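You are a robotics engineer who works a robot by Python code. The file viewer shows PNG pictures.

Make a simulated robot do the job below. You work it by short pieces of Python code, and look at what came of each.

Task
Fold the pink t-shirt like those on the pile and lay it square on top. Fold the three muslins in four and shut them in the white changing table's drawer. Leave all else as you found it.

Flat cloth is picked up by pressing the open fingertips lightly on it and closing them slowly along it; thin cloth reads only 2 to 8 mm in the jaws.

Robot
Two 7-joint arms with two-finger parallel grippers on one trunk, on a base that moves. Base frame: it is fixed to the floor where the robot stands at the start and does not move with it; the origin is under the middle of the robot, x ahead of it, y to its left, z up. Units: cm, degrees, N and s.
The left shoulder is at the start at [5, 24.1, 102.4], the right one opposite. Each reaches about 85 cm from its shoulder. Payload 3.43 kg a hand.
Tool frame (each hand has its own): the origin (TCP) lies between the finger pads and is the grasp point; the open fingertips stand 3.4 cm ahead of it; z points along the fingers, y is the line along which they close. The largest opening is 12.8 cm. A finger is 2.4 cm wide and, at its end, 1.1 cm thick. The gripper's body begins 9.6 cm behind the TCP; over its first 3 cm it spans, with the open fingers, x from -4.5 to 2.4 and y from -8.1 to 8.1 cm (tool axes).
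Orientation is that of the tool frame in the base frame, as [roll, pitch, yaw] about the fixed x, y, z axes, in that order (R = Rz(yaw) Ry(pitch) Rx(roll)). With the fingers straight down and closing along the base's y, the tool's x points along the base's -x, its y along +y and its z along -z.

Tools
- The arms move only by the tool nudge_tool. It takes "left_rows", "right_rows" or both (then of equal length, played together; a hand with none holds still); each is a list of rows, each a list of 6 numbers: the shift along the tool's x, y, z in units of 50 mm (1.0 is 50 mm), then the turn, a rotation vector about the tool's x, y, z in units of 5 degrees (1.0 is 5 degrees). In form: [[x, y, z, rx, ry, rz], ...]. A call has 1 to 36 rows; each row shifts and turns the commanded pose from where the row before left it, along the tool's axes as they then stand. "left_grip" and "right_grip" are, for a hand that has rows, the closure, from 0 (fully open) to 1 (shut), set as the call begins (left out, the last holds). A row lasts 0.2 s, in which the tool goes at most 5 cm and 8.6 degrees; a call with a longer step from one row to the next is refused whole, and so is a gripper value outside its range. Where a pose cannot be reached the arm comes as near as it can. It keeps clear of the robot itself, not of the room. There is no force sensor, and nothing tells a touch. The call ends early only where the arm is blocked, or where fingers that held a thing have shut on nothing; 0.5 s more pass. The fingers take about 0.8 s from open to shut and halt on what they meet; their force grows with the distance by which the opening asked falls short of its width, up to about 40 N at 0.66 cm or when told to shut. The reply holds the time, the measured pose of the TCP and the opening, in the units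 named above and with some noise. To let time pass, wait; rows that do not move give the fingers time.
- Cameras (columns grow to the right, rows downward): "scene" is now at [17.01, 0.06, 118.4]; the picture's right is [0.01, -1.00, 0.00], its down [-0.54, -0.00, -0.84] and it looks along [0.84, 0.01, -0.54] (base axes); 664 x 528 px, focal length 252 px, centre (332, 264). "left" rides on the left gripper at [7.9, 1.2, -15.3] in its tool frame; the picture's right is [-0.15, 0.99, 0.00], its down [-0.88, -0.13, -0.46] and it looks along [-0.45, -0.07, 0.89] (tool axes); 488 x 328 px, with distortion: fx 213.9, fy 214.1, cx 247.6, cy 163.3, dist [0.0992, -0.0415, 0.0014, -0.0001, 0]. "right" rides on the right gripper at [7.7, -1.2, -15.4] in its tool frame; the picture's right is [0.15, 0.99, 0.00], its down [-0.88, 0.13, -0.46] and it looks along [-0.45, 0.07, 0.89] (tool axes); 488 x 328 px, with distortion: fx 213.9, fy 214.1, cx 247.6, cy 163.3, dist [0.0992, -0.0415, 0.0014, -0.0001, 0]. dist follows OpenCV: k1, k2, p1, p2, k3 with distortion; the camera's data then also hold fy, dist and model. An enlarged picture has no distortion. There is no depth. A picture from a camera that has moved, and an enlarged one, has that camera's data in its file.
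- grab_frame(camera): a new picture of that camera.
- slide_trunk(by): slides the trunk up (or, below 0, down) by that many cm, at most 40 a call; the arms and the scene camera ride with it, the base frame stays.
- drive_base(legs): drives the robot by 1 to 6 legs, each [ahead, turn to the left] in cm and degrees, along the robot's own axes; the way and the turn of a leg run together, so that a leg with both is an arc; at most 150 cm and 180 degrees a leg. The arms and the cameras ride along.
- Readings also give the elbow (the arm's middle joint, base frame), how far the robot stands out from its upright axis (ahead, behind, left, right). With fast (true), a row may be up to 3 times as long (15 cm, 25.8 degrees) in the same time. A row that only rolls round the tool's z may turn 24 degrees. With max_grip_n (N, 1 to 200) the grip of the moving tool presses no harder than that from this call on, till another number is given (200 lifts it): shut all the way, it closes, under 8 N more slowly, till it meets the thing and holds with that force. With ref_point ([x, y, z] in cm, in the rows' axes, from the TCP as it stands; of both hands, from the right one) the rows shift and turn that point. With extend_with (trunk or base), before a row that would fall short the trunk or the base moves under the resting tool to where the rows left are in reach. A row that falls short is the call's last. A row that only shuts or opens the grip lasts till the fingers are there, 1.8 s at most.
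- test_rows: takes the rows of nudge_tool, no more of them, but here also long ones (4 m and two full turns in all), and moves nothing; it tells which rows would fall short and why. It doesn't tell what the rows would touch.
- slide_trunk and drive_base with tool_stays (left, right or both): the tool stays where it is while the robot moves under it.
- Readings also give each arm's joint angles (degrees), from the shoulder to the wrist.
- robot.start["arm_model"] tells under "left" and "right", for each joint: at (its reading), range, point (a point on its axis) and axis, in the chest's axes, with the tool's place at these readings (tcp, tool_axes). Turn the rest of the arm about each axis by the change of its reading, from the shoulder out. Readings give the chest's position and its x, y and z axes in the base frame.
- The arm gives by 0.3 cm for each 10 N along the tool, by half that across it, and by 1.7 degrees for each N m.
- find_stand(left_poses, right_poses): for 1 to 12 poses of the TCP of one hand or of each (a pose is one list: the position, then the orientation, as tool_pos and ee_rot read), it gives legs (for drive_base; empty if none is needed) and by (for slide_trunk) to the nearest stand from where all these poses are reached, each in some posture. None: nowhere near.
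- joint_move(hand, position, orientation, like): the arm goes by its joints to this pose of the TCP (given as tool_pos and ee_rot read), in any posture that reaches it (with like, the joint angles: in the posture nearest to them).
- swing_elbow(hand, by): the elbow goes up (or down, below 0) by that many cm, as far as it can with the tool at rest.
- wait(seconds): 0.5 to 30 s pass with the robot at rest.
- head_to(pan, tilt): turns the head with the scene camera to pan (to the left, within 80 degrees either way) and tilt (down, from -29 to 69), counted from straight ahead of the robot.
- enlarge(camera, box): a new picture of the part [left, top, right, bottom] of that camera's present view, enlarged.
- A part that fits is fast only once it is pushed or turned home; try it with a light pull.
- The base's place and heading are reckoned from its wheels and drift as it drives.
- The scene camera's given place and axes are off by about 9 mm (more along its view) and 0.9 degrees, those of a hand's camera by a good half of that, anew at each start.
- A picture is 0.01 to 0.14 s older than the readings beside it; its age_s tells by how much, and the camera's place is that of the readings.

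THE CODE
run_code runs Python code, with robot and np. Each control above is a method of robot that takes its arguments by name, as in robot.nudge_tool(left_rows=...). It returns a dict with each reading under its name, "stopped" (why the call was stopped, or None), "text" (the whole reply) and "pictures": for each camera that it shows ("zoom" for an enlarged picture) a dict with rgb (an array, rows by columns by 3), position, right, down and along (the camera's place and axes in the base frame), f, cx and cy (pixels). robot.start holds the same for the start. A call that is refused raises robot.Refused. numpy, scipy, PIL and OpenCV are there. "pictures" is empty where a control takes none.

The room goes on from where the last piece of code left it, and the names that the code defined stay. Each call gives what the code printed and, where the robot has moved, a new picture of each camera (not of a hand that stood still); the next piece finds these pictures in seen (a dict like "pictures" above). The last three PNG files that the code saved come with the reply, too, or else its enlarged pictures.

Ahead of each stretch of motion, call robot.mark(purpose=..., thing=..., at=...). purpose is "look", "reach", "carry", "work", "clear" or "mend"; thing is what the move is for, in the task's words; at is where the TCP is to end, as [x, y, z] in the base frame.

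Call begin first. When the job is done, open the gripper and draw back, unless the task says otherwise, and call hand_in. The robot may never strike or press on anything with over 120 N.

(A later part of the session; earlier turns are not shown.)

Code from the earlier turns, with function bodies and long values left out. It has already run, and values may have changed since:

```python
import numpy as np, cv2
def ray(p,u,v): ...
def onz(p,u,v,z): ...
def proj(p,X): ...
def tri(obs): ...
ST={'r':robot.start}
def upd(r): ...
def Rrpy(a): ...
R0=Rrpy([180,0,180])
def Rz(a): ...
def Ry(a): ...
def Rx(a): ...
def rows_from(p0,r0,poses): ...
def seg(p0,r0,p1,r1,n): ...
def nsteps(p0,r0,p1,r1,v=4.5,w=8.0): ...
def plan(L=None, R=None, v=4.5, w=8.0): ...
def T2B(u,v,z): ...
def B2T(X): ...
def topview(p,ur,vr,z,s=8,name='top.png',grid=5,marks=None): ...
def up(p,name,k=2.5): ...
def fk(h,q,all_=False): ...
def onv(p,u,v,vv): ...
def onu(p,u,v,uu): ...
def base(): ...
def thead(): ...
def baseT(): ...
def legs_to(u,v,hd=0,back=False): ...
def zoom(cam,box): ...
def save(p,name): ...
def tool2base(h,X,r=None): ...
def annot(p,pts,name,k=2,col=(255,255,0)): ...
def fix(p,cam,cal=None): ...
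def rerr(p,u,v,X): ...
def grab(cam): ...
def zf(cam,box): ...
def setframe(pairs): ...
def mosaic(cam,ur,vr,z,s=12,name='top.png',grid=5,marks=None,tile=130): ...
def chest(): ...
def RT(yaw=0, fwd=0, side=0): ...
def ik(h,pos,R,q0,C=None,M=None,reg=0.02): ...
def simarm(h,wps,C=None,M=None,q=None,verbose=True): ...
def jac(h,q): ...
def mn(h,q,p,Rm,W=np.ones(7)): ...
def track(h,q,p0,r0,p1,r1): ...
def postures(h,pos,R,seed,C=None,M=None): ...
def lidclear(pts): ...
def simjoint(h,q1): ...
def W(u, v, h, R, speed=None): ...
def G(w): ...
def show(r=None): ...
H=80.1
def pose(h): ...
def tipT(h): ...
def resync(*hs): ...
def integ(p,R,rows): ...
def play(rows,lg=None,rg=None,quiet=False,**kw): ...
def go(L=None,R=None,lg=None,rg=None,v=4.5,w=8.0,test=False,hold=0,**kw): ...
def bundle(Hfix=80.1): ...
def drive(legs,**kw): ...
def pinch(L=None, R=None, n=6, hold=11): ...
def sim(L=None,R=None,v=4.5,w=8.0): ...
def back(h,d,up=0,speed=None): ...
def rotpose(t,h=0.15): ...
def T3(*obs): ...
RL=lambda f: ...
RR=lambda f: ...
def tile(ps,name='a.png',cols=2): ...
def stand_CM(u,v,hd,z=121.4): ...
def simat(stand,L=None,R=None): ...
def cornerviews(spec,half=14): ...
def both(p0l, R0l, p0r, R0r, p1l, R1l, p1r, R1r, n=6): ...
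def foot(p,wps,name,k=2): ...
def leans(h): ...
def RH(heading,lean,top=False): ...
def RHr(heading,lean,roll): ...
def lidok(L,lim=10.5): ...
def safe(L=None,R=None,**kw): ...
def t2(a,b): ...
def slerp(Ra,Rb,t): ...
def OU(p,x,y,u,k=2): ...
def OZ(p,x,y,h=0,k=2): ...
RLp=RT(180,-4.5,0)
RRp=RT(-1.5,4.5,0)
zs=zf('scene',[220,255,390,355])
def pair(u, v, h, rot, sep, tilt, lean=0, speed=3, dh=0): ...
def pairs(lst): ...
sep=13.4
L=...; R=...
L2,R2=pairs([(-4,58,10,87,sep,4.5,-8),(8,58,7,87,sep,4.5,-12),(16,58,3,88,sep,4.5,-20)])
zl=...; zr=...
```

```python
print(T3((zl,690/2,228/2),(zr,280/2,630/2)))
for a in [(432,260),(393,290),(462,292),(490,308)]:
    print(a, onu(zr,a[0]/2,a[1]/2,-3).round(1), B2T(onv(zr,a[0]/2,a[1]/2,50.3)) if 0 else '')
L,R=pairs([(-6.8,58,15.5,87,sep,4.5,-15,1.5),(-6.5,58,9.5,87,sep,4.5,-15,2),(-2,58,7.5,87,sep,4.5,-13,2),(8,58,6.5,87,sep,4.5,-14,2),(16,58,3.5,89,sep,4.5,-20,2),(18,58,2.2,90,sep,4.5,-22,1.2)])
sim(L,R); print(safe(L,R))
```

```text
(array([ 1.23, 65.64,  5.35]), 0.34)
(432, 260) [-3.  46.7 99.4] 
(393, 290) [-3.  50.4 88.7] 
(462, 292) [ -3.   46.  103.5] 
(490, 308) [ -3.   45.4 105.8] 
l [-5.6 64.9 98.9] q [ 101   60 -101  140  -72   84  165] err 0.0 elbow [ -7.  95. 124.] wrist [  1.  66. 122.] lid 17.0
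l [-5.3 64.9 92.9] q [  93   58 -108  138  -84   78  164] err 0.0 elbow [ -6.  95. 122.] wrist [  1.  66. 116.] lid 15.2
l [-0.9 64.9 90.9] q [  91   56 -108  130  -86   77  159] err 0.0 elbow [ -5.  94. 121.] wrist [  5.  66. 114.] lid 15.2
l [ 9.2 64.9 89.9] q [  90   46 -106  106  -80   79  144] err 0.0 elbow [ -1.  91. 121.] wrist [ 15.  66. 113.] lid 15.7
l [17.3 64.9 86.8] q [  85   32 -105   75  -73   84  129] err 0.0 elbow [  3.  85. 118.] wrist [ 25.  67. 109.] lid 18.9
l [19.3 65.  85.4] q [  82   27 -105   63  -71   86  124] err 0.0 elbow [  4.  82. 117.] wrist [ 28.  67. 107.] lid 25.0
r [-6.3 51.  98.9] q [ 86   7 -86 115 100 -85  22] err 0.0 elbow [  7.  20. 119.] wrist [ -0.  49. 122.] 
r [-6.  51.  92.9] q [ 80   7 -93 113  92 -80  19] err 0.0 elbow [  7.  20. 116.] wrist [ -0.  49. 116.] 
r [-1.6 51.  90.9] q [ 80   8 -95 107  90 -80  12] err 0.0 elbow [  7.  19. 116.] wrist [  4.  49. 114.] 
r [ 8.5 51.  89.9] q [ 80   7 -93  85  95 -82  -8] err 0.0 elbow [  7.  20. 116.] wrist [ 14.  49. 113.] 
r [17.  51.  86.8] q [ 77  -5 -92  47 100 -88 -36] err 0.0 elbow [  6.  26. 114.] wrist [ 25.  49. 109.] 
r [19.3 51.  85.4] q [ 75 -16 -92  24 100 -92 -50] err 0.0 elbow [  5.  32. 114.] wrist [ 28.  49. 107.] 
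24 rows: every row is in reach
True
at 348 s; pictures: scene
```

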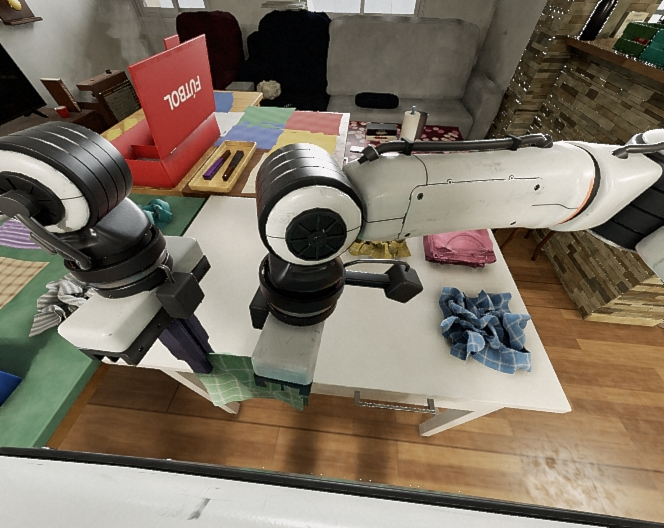

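```python
robot.mark(purpose='work',thing='green muslin',at=L[4][0].tolist())
go(L[:5],R[:5])
zl=zf('left',[60,30,360,210]); zr=zf('right',[150,30,450,210]); up(zl,'a.png',2); up(zr,'b.png',2); zs=zf('scene',[220,270,370,385]); up(zs,'c.png',1.5)
```

```text
t 352.8 stopped None
  left tip [16.12 64.8   3.6 ] w 0.32 q [  85   32 -105   74  -73   84  129] elbow [  3.  84. 118.]
  right tip [15.99 51.57  3.37] w 0.32 q [ 76  -6 -91  46  98 -89 -36] elbow [  6.  27. 114.]
at 353 s; pictures: scene, right, left, a.png, b.png, c.png
```

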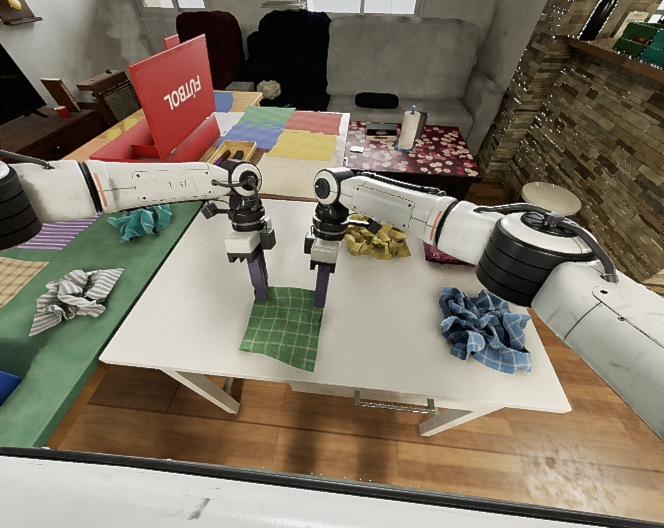

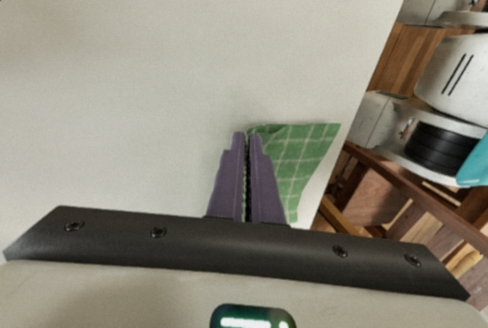

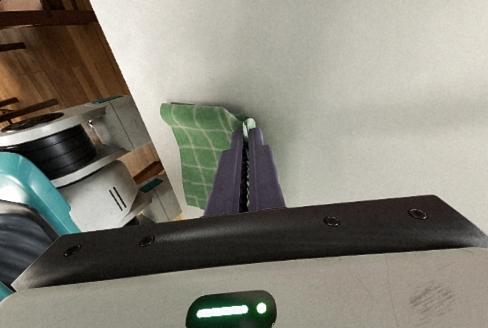

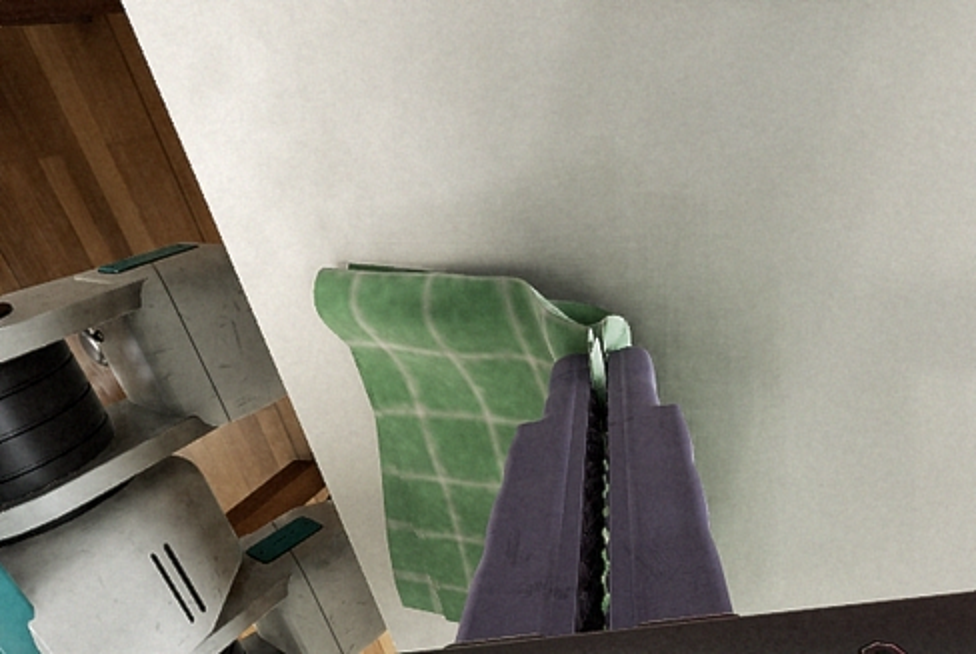

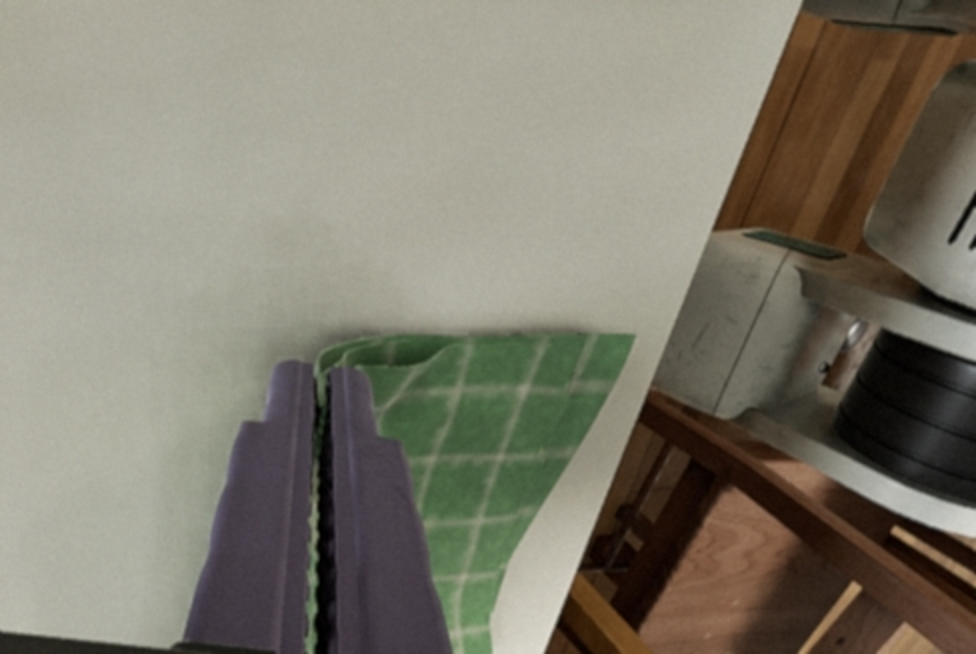

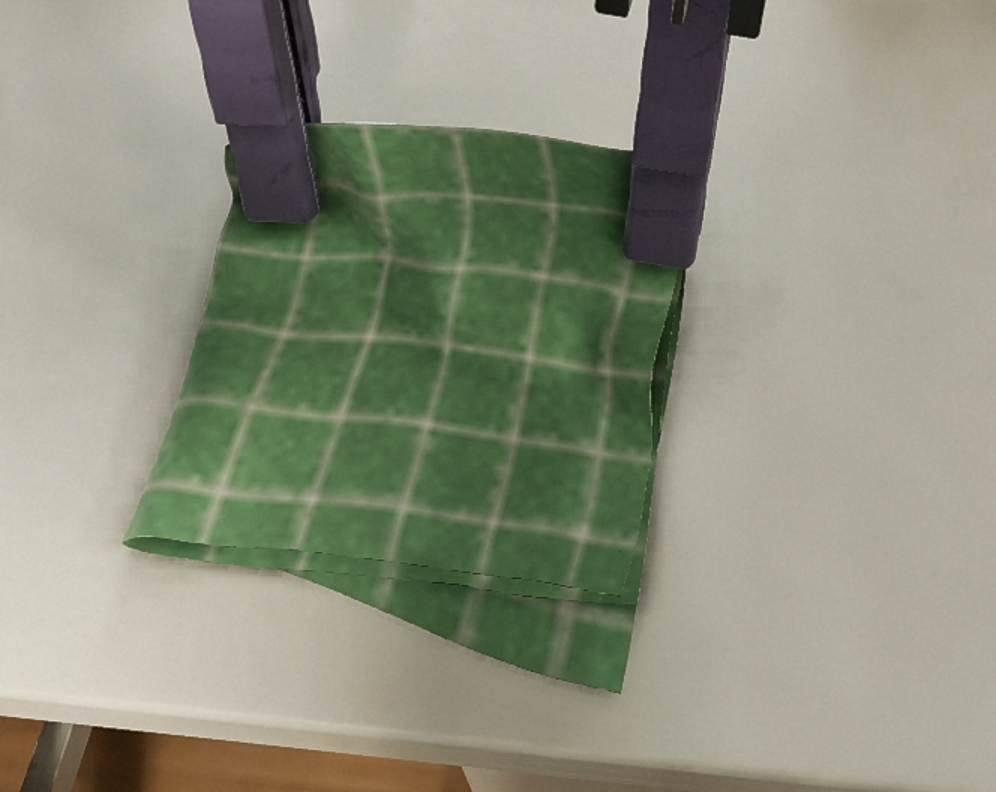

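```python
L,R=pairs([(17.0,58,1.9,89,sep,4.5,-24,1.0)])
robot.mark(purpose='work',thing='green muslin',at=L[-1][0].tolist())
L2,R2=pairs([(17.3,58,2.1,89,sep,4.5,-24,0.2),(19.6,58,4.8,89,sep,4.5,-20,1.2),(20.5,58,9,89,sep+1,4.5,-10,2.5)])
sim(L+L2,R+R2)
if safe(L+L2,R+R2):
    go(L,R)
    robot.mark(purpose='clear',thing='green muslin',at=L2[-1][0].tolist())
    go(L2,R2,lg=G(2.6),rg=G(2.6),max_grip_n=200)
    zl=zf('left',[60,30,360,210]); zr=zf('right',[150,30,450,210]); tile([zl,zr],'a.png'); mosaic('scene',(-3,26),(44,72),H+0.6,s=30,name='b.png')
```

```text
l [18.5 64.9 85.1] q [  82   27 -105   63  -71   88  123] err 0.0 elbow [  4.  82. 117.] wrist [ 28.  67. 107.] lid 25.2
l [18.8 64.9 85.3] q [  82   26 -105   62  -71   88  122] err 0.0 elbow [  4.  82. 117.] wrist [ 28.  67. 107.] lid 25.4
l [20.9 64.9 88.1] q [  85   27 -104   63  -71   88  123] err 0.0 elbow [  4.  82. 118.] wrist [ 29.  67. 110.] lid 25.6
l [21.2 65.5 92.4] q [  92   35 -103   79  -76   83  131] err 0.0 elbow [  2.  86. 122.] wrist [ 25.  67. 116.] lid 23.2
r [18.3 51.  85.1] q [ 74 -14 -91  26 100 -93 -48] err 0.0 elbow [  5.  31. 113.] wrist [ 28.  49. 107.] 
r [18.6 51.  85.3] q [ 74 -16 -91  23 100 -93 -49] err 0.0 elbow [  4.  32. 114.] wrist [ 28.  49. 107.] 
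r [20.6 51.  88.1] q [ 78 -14 -90  26  99 -93 -48] err 0.0 elbow [  5.  31. 115.] wrist [ 29.  49. 110.] 
r [21.  50.5 92.4] q [ 84  -2 -91  54  96 -87 -32] err 0.0 elbow [  7.  25. 118.] wrist [ 25.  49. 116.] 
10 rows: every row is in reach
t 353.8 stopped None
  left tip [17.04 64.77  2.  ] w 0.32 q [  82   27 -105   63  -71   88  123] elbow [  4.  82. 117.]
  right tip [16.97 51.57  1.7 ] w 0.32 q [ 74 -15 -90  24  99 -92 -48] elbow [  4.  31. 113.]
t 355.7 stopped None
  left tip [20.69 65.31  9.14] w 2.6 q [  92   35 -103   79  -76   83  131] elbow [  2.  86. 122.]
  right tip [20.56 50.94  8.83] w 2.6 q [ 84  -3 -92  53  97 -87 -33] elbow [  7.  25. 118.]
at 356 s; pictures: scene, right, left, a.png, b.png
```

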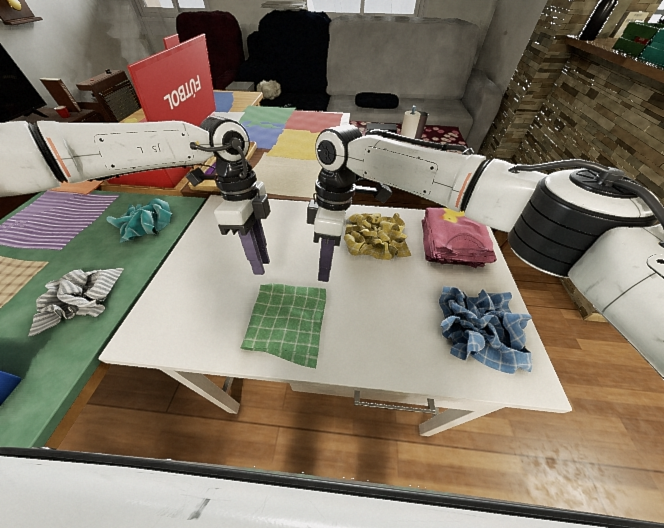

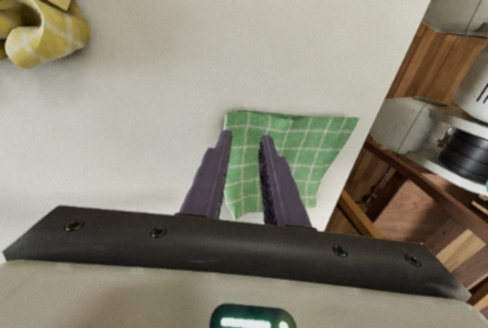

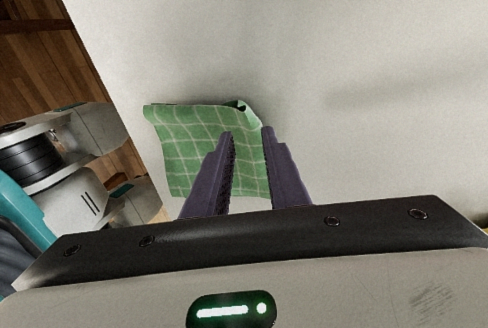

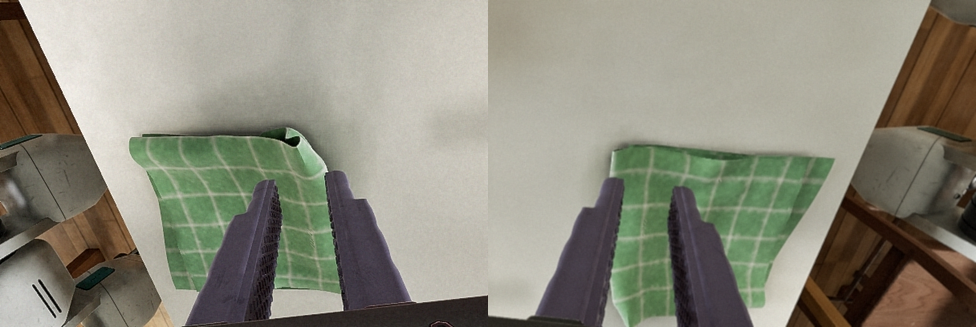

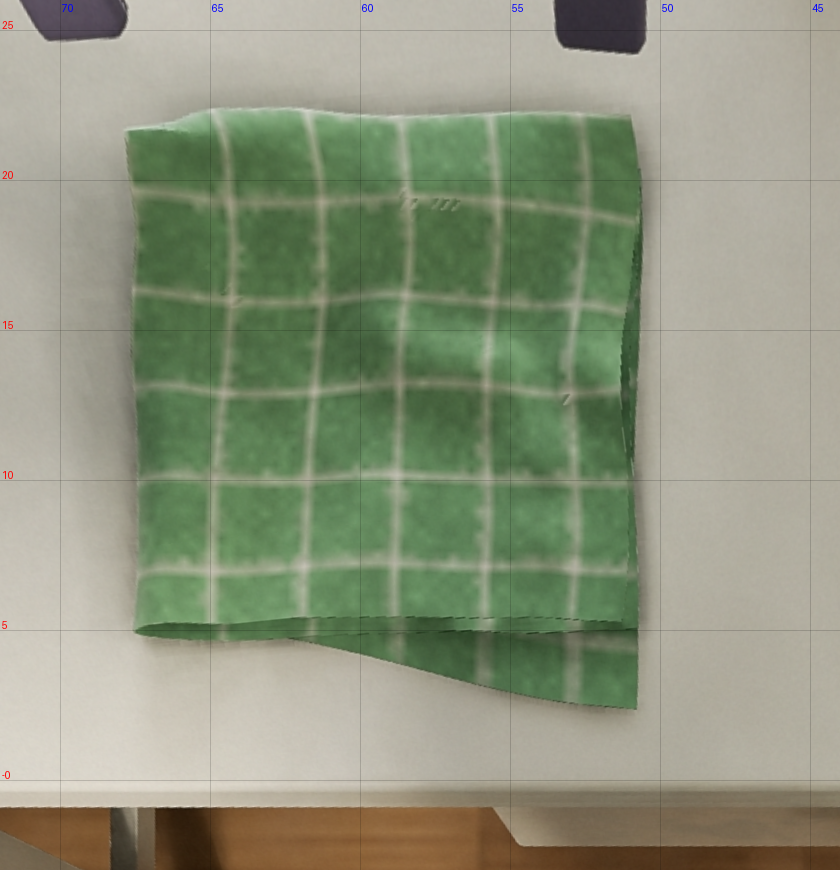

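```python
L=[W(13.2,61.2,4,RT(295),3),W(13.2,61.2,0.1,RT(295),1),W(13.5,64.5,0.1,RT(235)),W(12.5,68,0.1,RT(175)),W(9.5,71,0.1,RT(125)),W(6.3,71.3,0.1,RT(115)),W(7,70,8,RT(110))]
sim(L)
z1=zf('scene',[430,275,545,385]); up(z1,'a.png',2)
mosaic('scene',(0,30),(-2,28),H+2,s=30,name='b.png')
```

```text
l [13.2 61.2 87.5] q [  91   40 -107   93  -86   73  163] err 9.0 elbow [  1.  88. 121.] wrist [ 20.  66. 113.] lid 20.7
l [13.2 61.2 83.6] q [  91   40 -108   93  -86   73  163] err 9.9 elbow [  1.  88. 121.] wrist [ 20.  66. 112.] lid 20.7
l [13.5 64.5 83.6] q [  87   42 -112  105  -99   67  121] err 5.9 elbow [  0.  89. 119.] wrist [ 14.  64. 107.] lid 18.8
l [12.5 68.  83.6] q [  90   47 -116  108  -99   65   58] err 0.0 elbow [ -2.  91. 120.] wrist [ 13.  68. 107.] lid 17.1
l [ 9.5 71.  83.6] q [  93   54 -121  115 -102   63    8] err 0.0 elbow [ -4.  94. 121.] wrist [ 10.  71. 107.] lid 15.5
l [ 6.3 71.3 83.6] q [  93   58 -123  121 -105   63    2] err 0.0 elbow [ -6.  95. 121.] wrist [  6.  71. 107.] lid 14.8
l [ 7.  70.  91.5] q [ 103   59 -118  125  -94   72   -4] err 0.0 elbow [ -7.  95. 124.] wrist [  7.  70. 115.] lid 15.4
at 356 s; pictures: a.png, b.png
```

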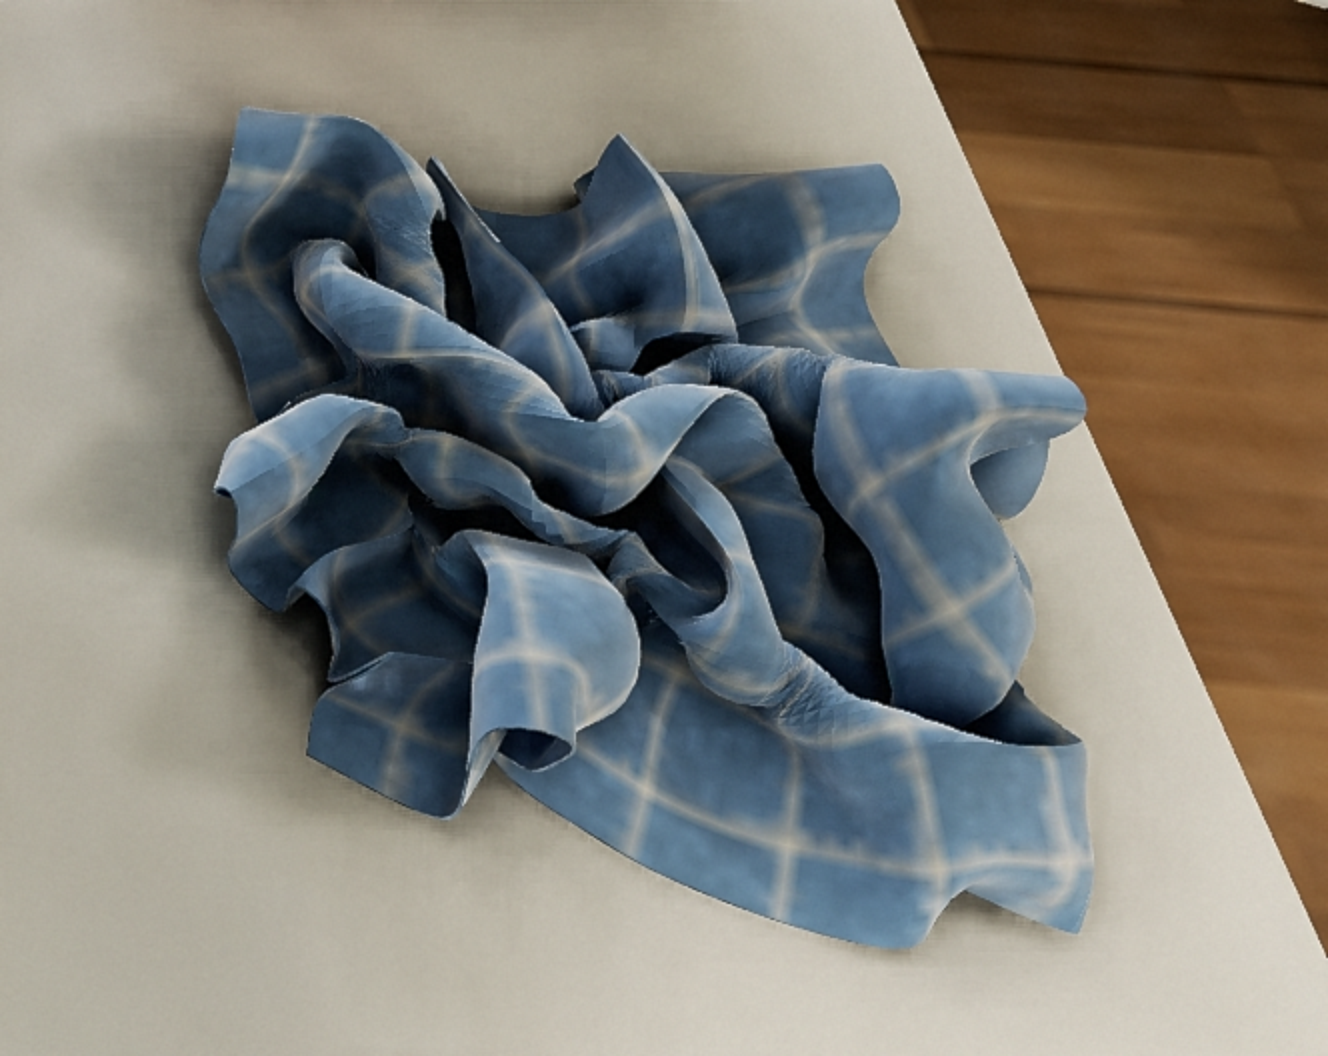

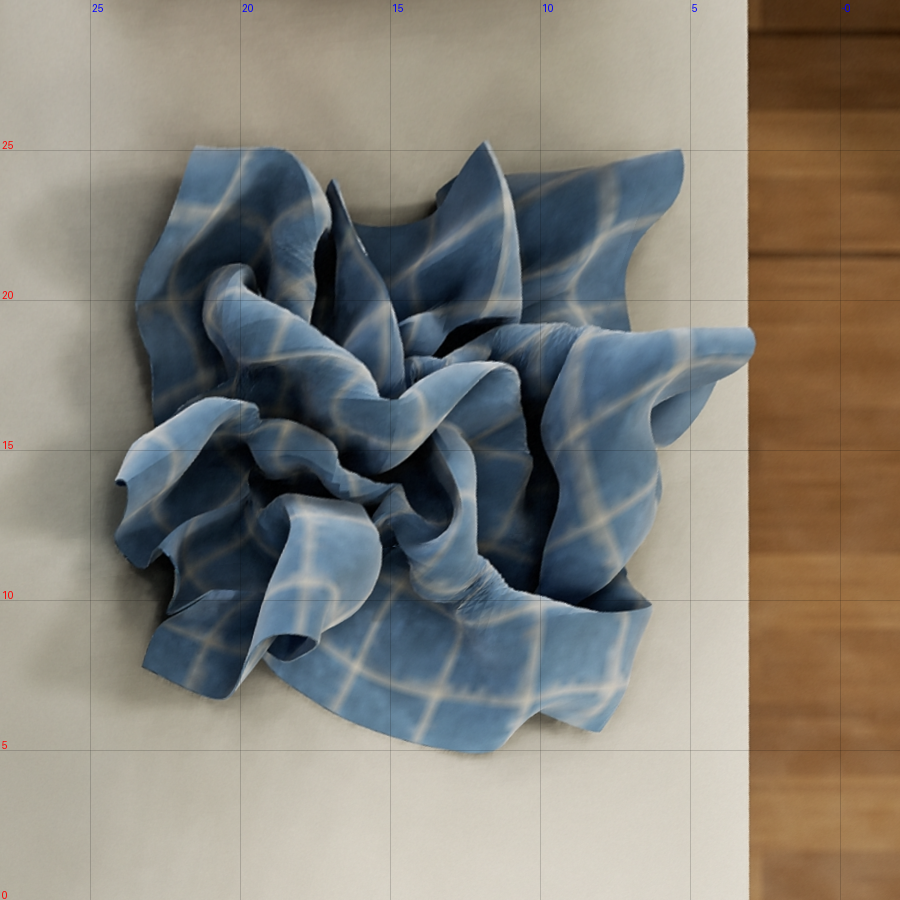

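```python
L=[W(14,61.5,3.5,RT(279),2.5),W(13.3,61.0,1.0,RT(280),2),W(13.3,61.0,0.12,RT(280),0.5)]
R=[W(20,40,14,RT(90,-3,0),3),W(18,31,16,RT(90,0,0),3),W(17,24,17,RT(90,0,0),3)]
sim(L,R)
if safe(L,R):
    robot.mark(purpose='reach',thing='green muslin',at=L[-1][0].tolist())
    go(L,R,lg=G(10.6),rg=G(4.5),max_grip_n=200)
    print(leans('left'))
    zl=zf('left',[100,50,400,230]); up(zl,'a.png',2); zs=zf('scene',[220,270,370,385]); up(zs,'b.png',1.5); PR1=grab('right')
```

```text
l [14.  61.5 87. ] q [  90   38 -110  105  -95   71  167] err 0.0 elbow [  2.  87. 121.] wrist [ 14.  62. 111.] lid 21.4
l [13.3 61.  84.5] q [  88   36 -112  105  -98   68  170] err 0.0 elbow [  2.  86. 119.] wrist [ 13.  61. 108.] lid 21.4
l [13.3 61.  83.6] q [  87   36 -112  104  -99   68  170] err 0.0 elbow [  2.  86. 119.] wrist [ 13.  61. 107.] lid 21.3
r [20.2 40.  97.5] q [ 92  18 -93  81  95 -89 -26] err 0.0 elbow [  6.  14. 122.] wrist [ 21.  40. 121.] 
r [18.  31.  99.5] q [ 94  35 -92  99  93 -90 -27] err 0.0 elbow [  3.   5. 123.] wrist [ 18.  31. 123.] 
r [ 17.   24.  100.5] q [ 96  47 -92 104  94 -91 -33] err 0.0 elbow [ -1.   0. 123.] wrist [ 17.  24. 124.] 
11 rows: every row is in reach
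t 358.3 stopped None
  left tip [13.36 61.17  0.3 ] w 10.56 q [  87   36 -112  104  -99   68  170] elbow [  2.  86. 119.]
  right tip [17.03 24.13 16.78] w 4.48 q [ 94  47 -91 104  94 -91 -33] elbow [ -1.   0. 123.]
[-0.02  0.1 ]
at 358 s; pictures: scene, right, left, a.png, b.png
```

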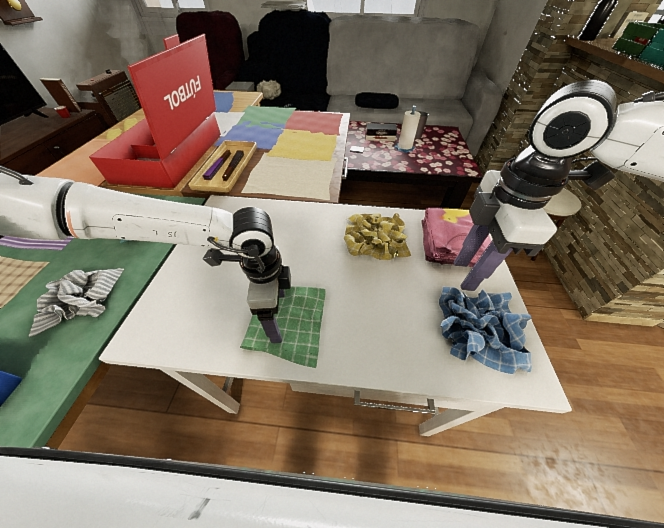

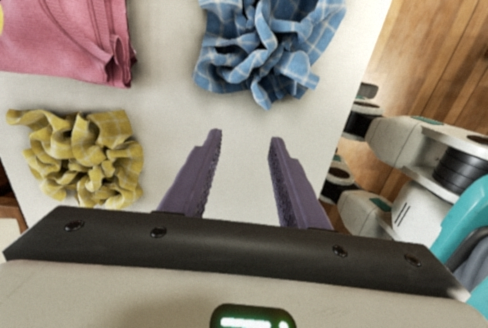

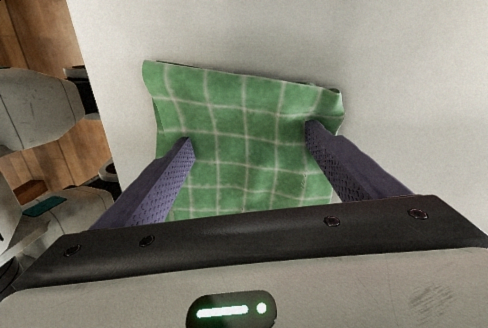

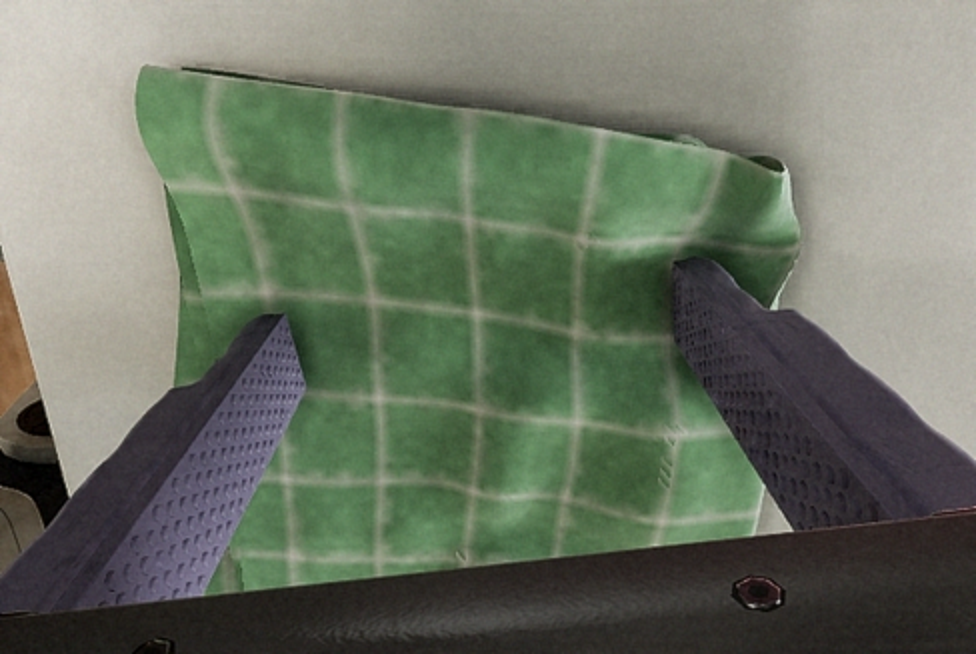

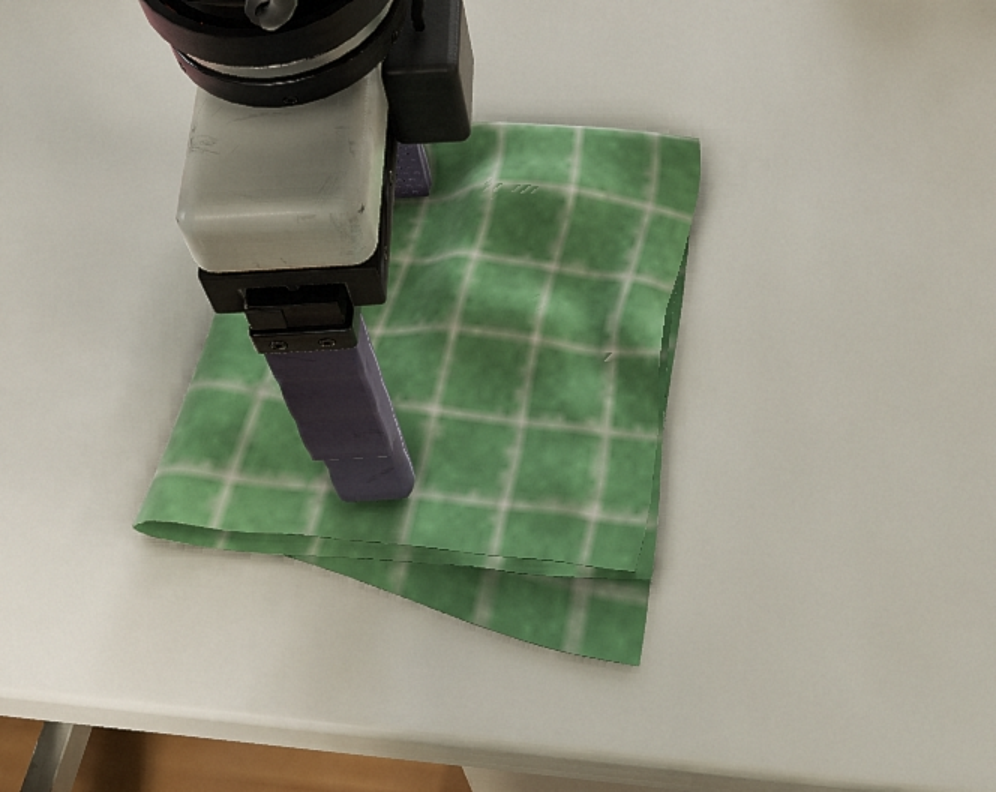

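```python
robot.mark(purpose='carry',thing='green muslin',at=W(6.2,71.5,0.12,RT(100))[0].tolist())
go([W(13.8,65,0.12,RT(215),2)],w=7.5)
zl=zf('left',[60,20,440,250]); up(zl,'a.png',2); zs=zf('scene',[190,270,350,390]); up(zs,'b.png',1.5)
```

```text
t 360.6 stopped None
  left tip [13.82 65.2   0.29] w 10.56 q [  89   41 -116  104  -98   65   99] elbow [  0.  89. 120.]
  right tip [17.04 24.2  16.74] w 4.48 q [ 95  47 -92 104  93 -90 -33] elbow [ -1.   0. 124.]
at 361 s; pictures: scene, left, a.png, b.png
```

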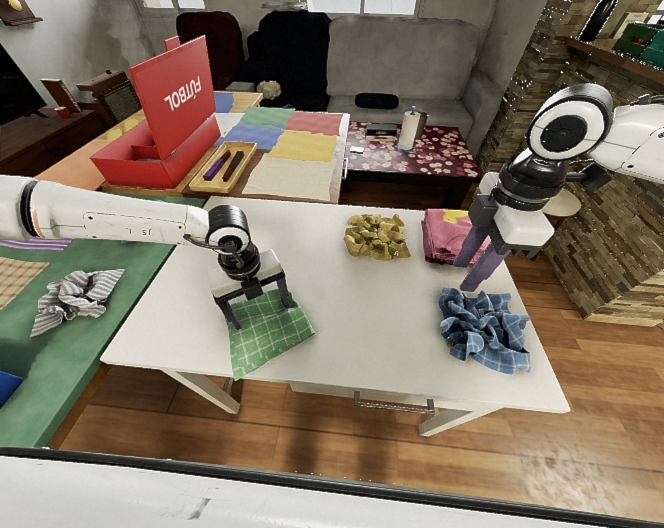

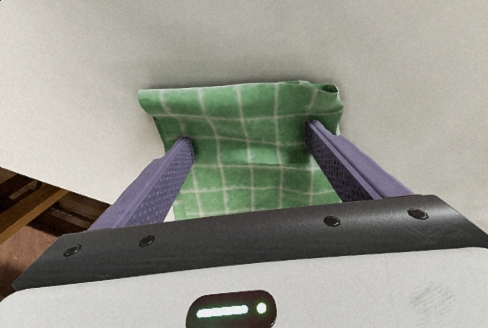

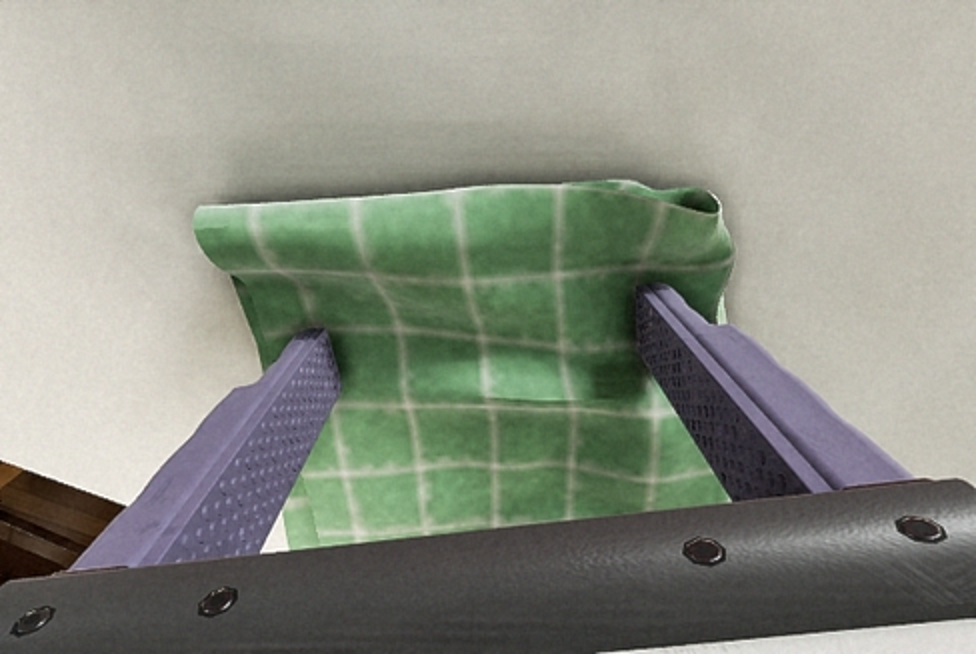

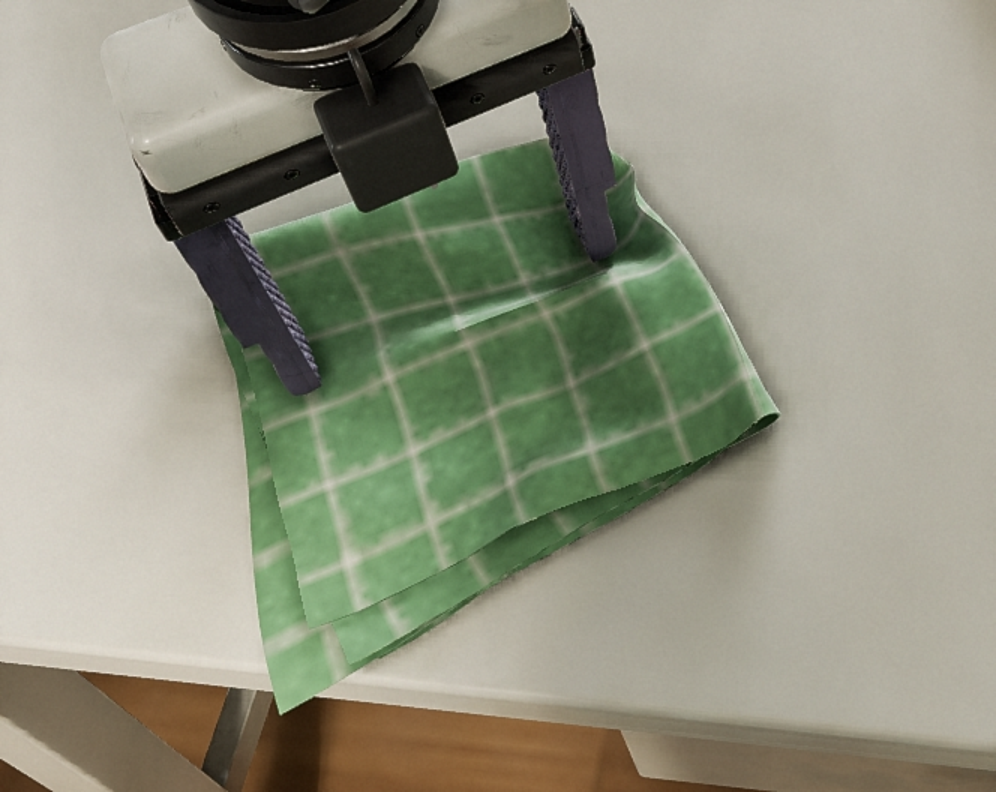

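```python
robot.mark(purpose='mend',thing='green muslin',at=W(13.3,61,0.12,RT(280))[0].tolist())
go([W(13.3,61.0,0.12,RT(279),2)],w=7.5)
zl=zf('left',[60,20,440,250]); up(zl,'a.png',2); zs=zf('scene',[220,270,370,385]); up(zs,'b.png',1.5)
```

```text
t 362.7 stopped None
  left tip [13.29 61.16  0.3 ] w 10.56 q [  87   36 -112  104  -99   68  169] elbow [  2.  86. 119.]
  right tip [17.04 24.19 16.74] w 4.48 q [ 95  47 -92 104  94 -91 -33] elbow [ -1.   0. 123.]
at 363 s; pictures: scene, left, a.png, b.png
```

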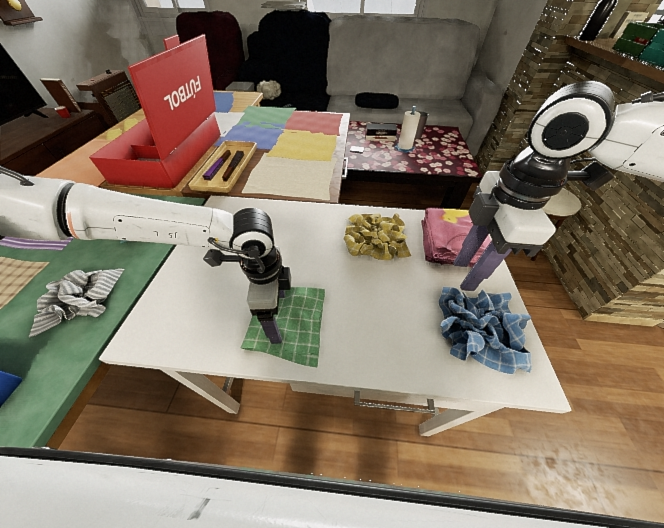

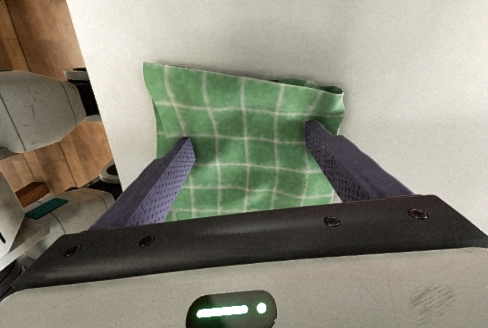

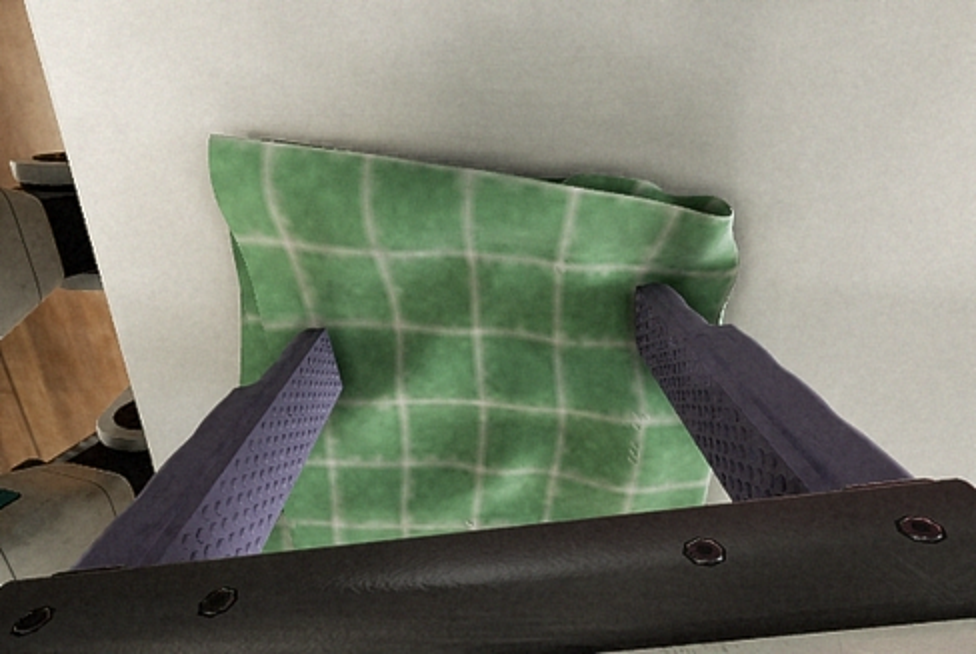

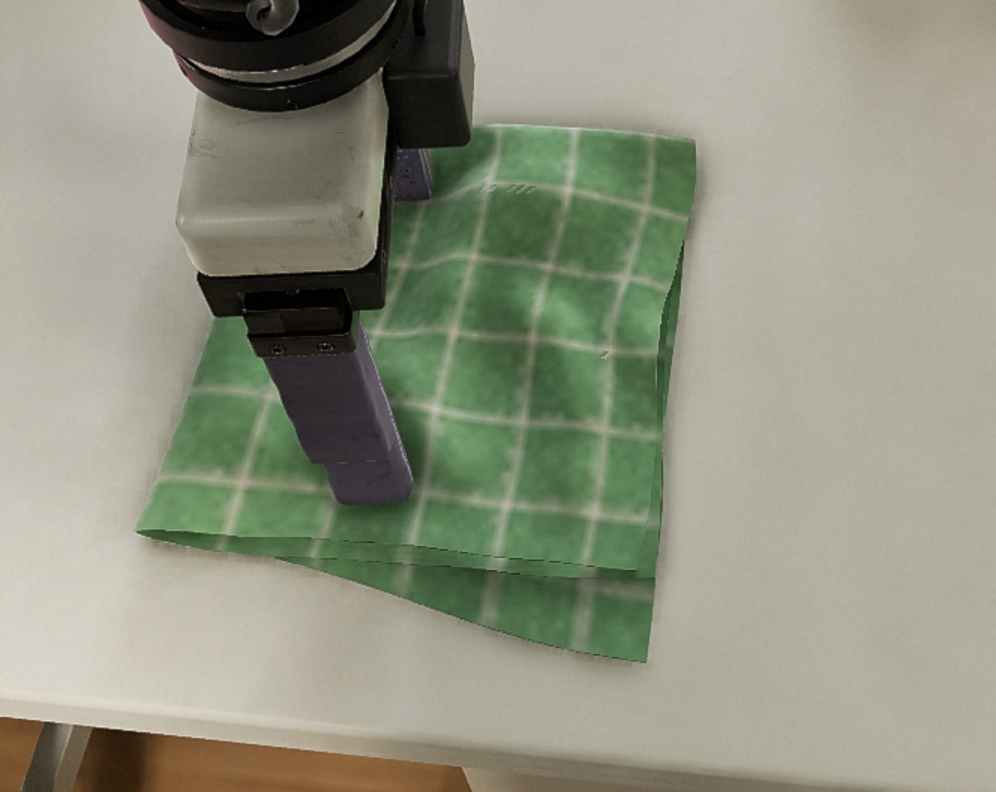

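```python
YS=zf('scene',[335,203,420,268]); YR=zf('right',[0,100,160,215]); up(YS,'a.png',2); up(YR,'b.png',2.5)
BR=zf('right',[180,0,360,120]); BS=zf('scene',[430,275,545,385]); up(BR,'c.png',2.5)
```

```text
at 363 s; pictures: a.png, b.png, c.png
```

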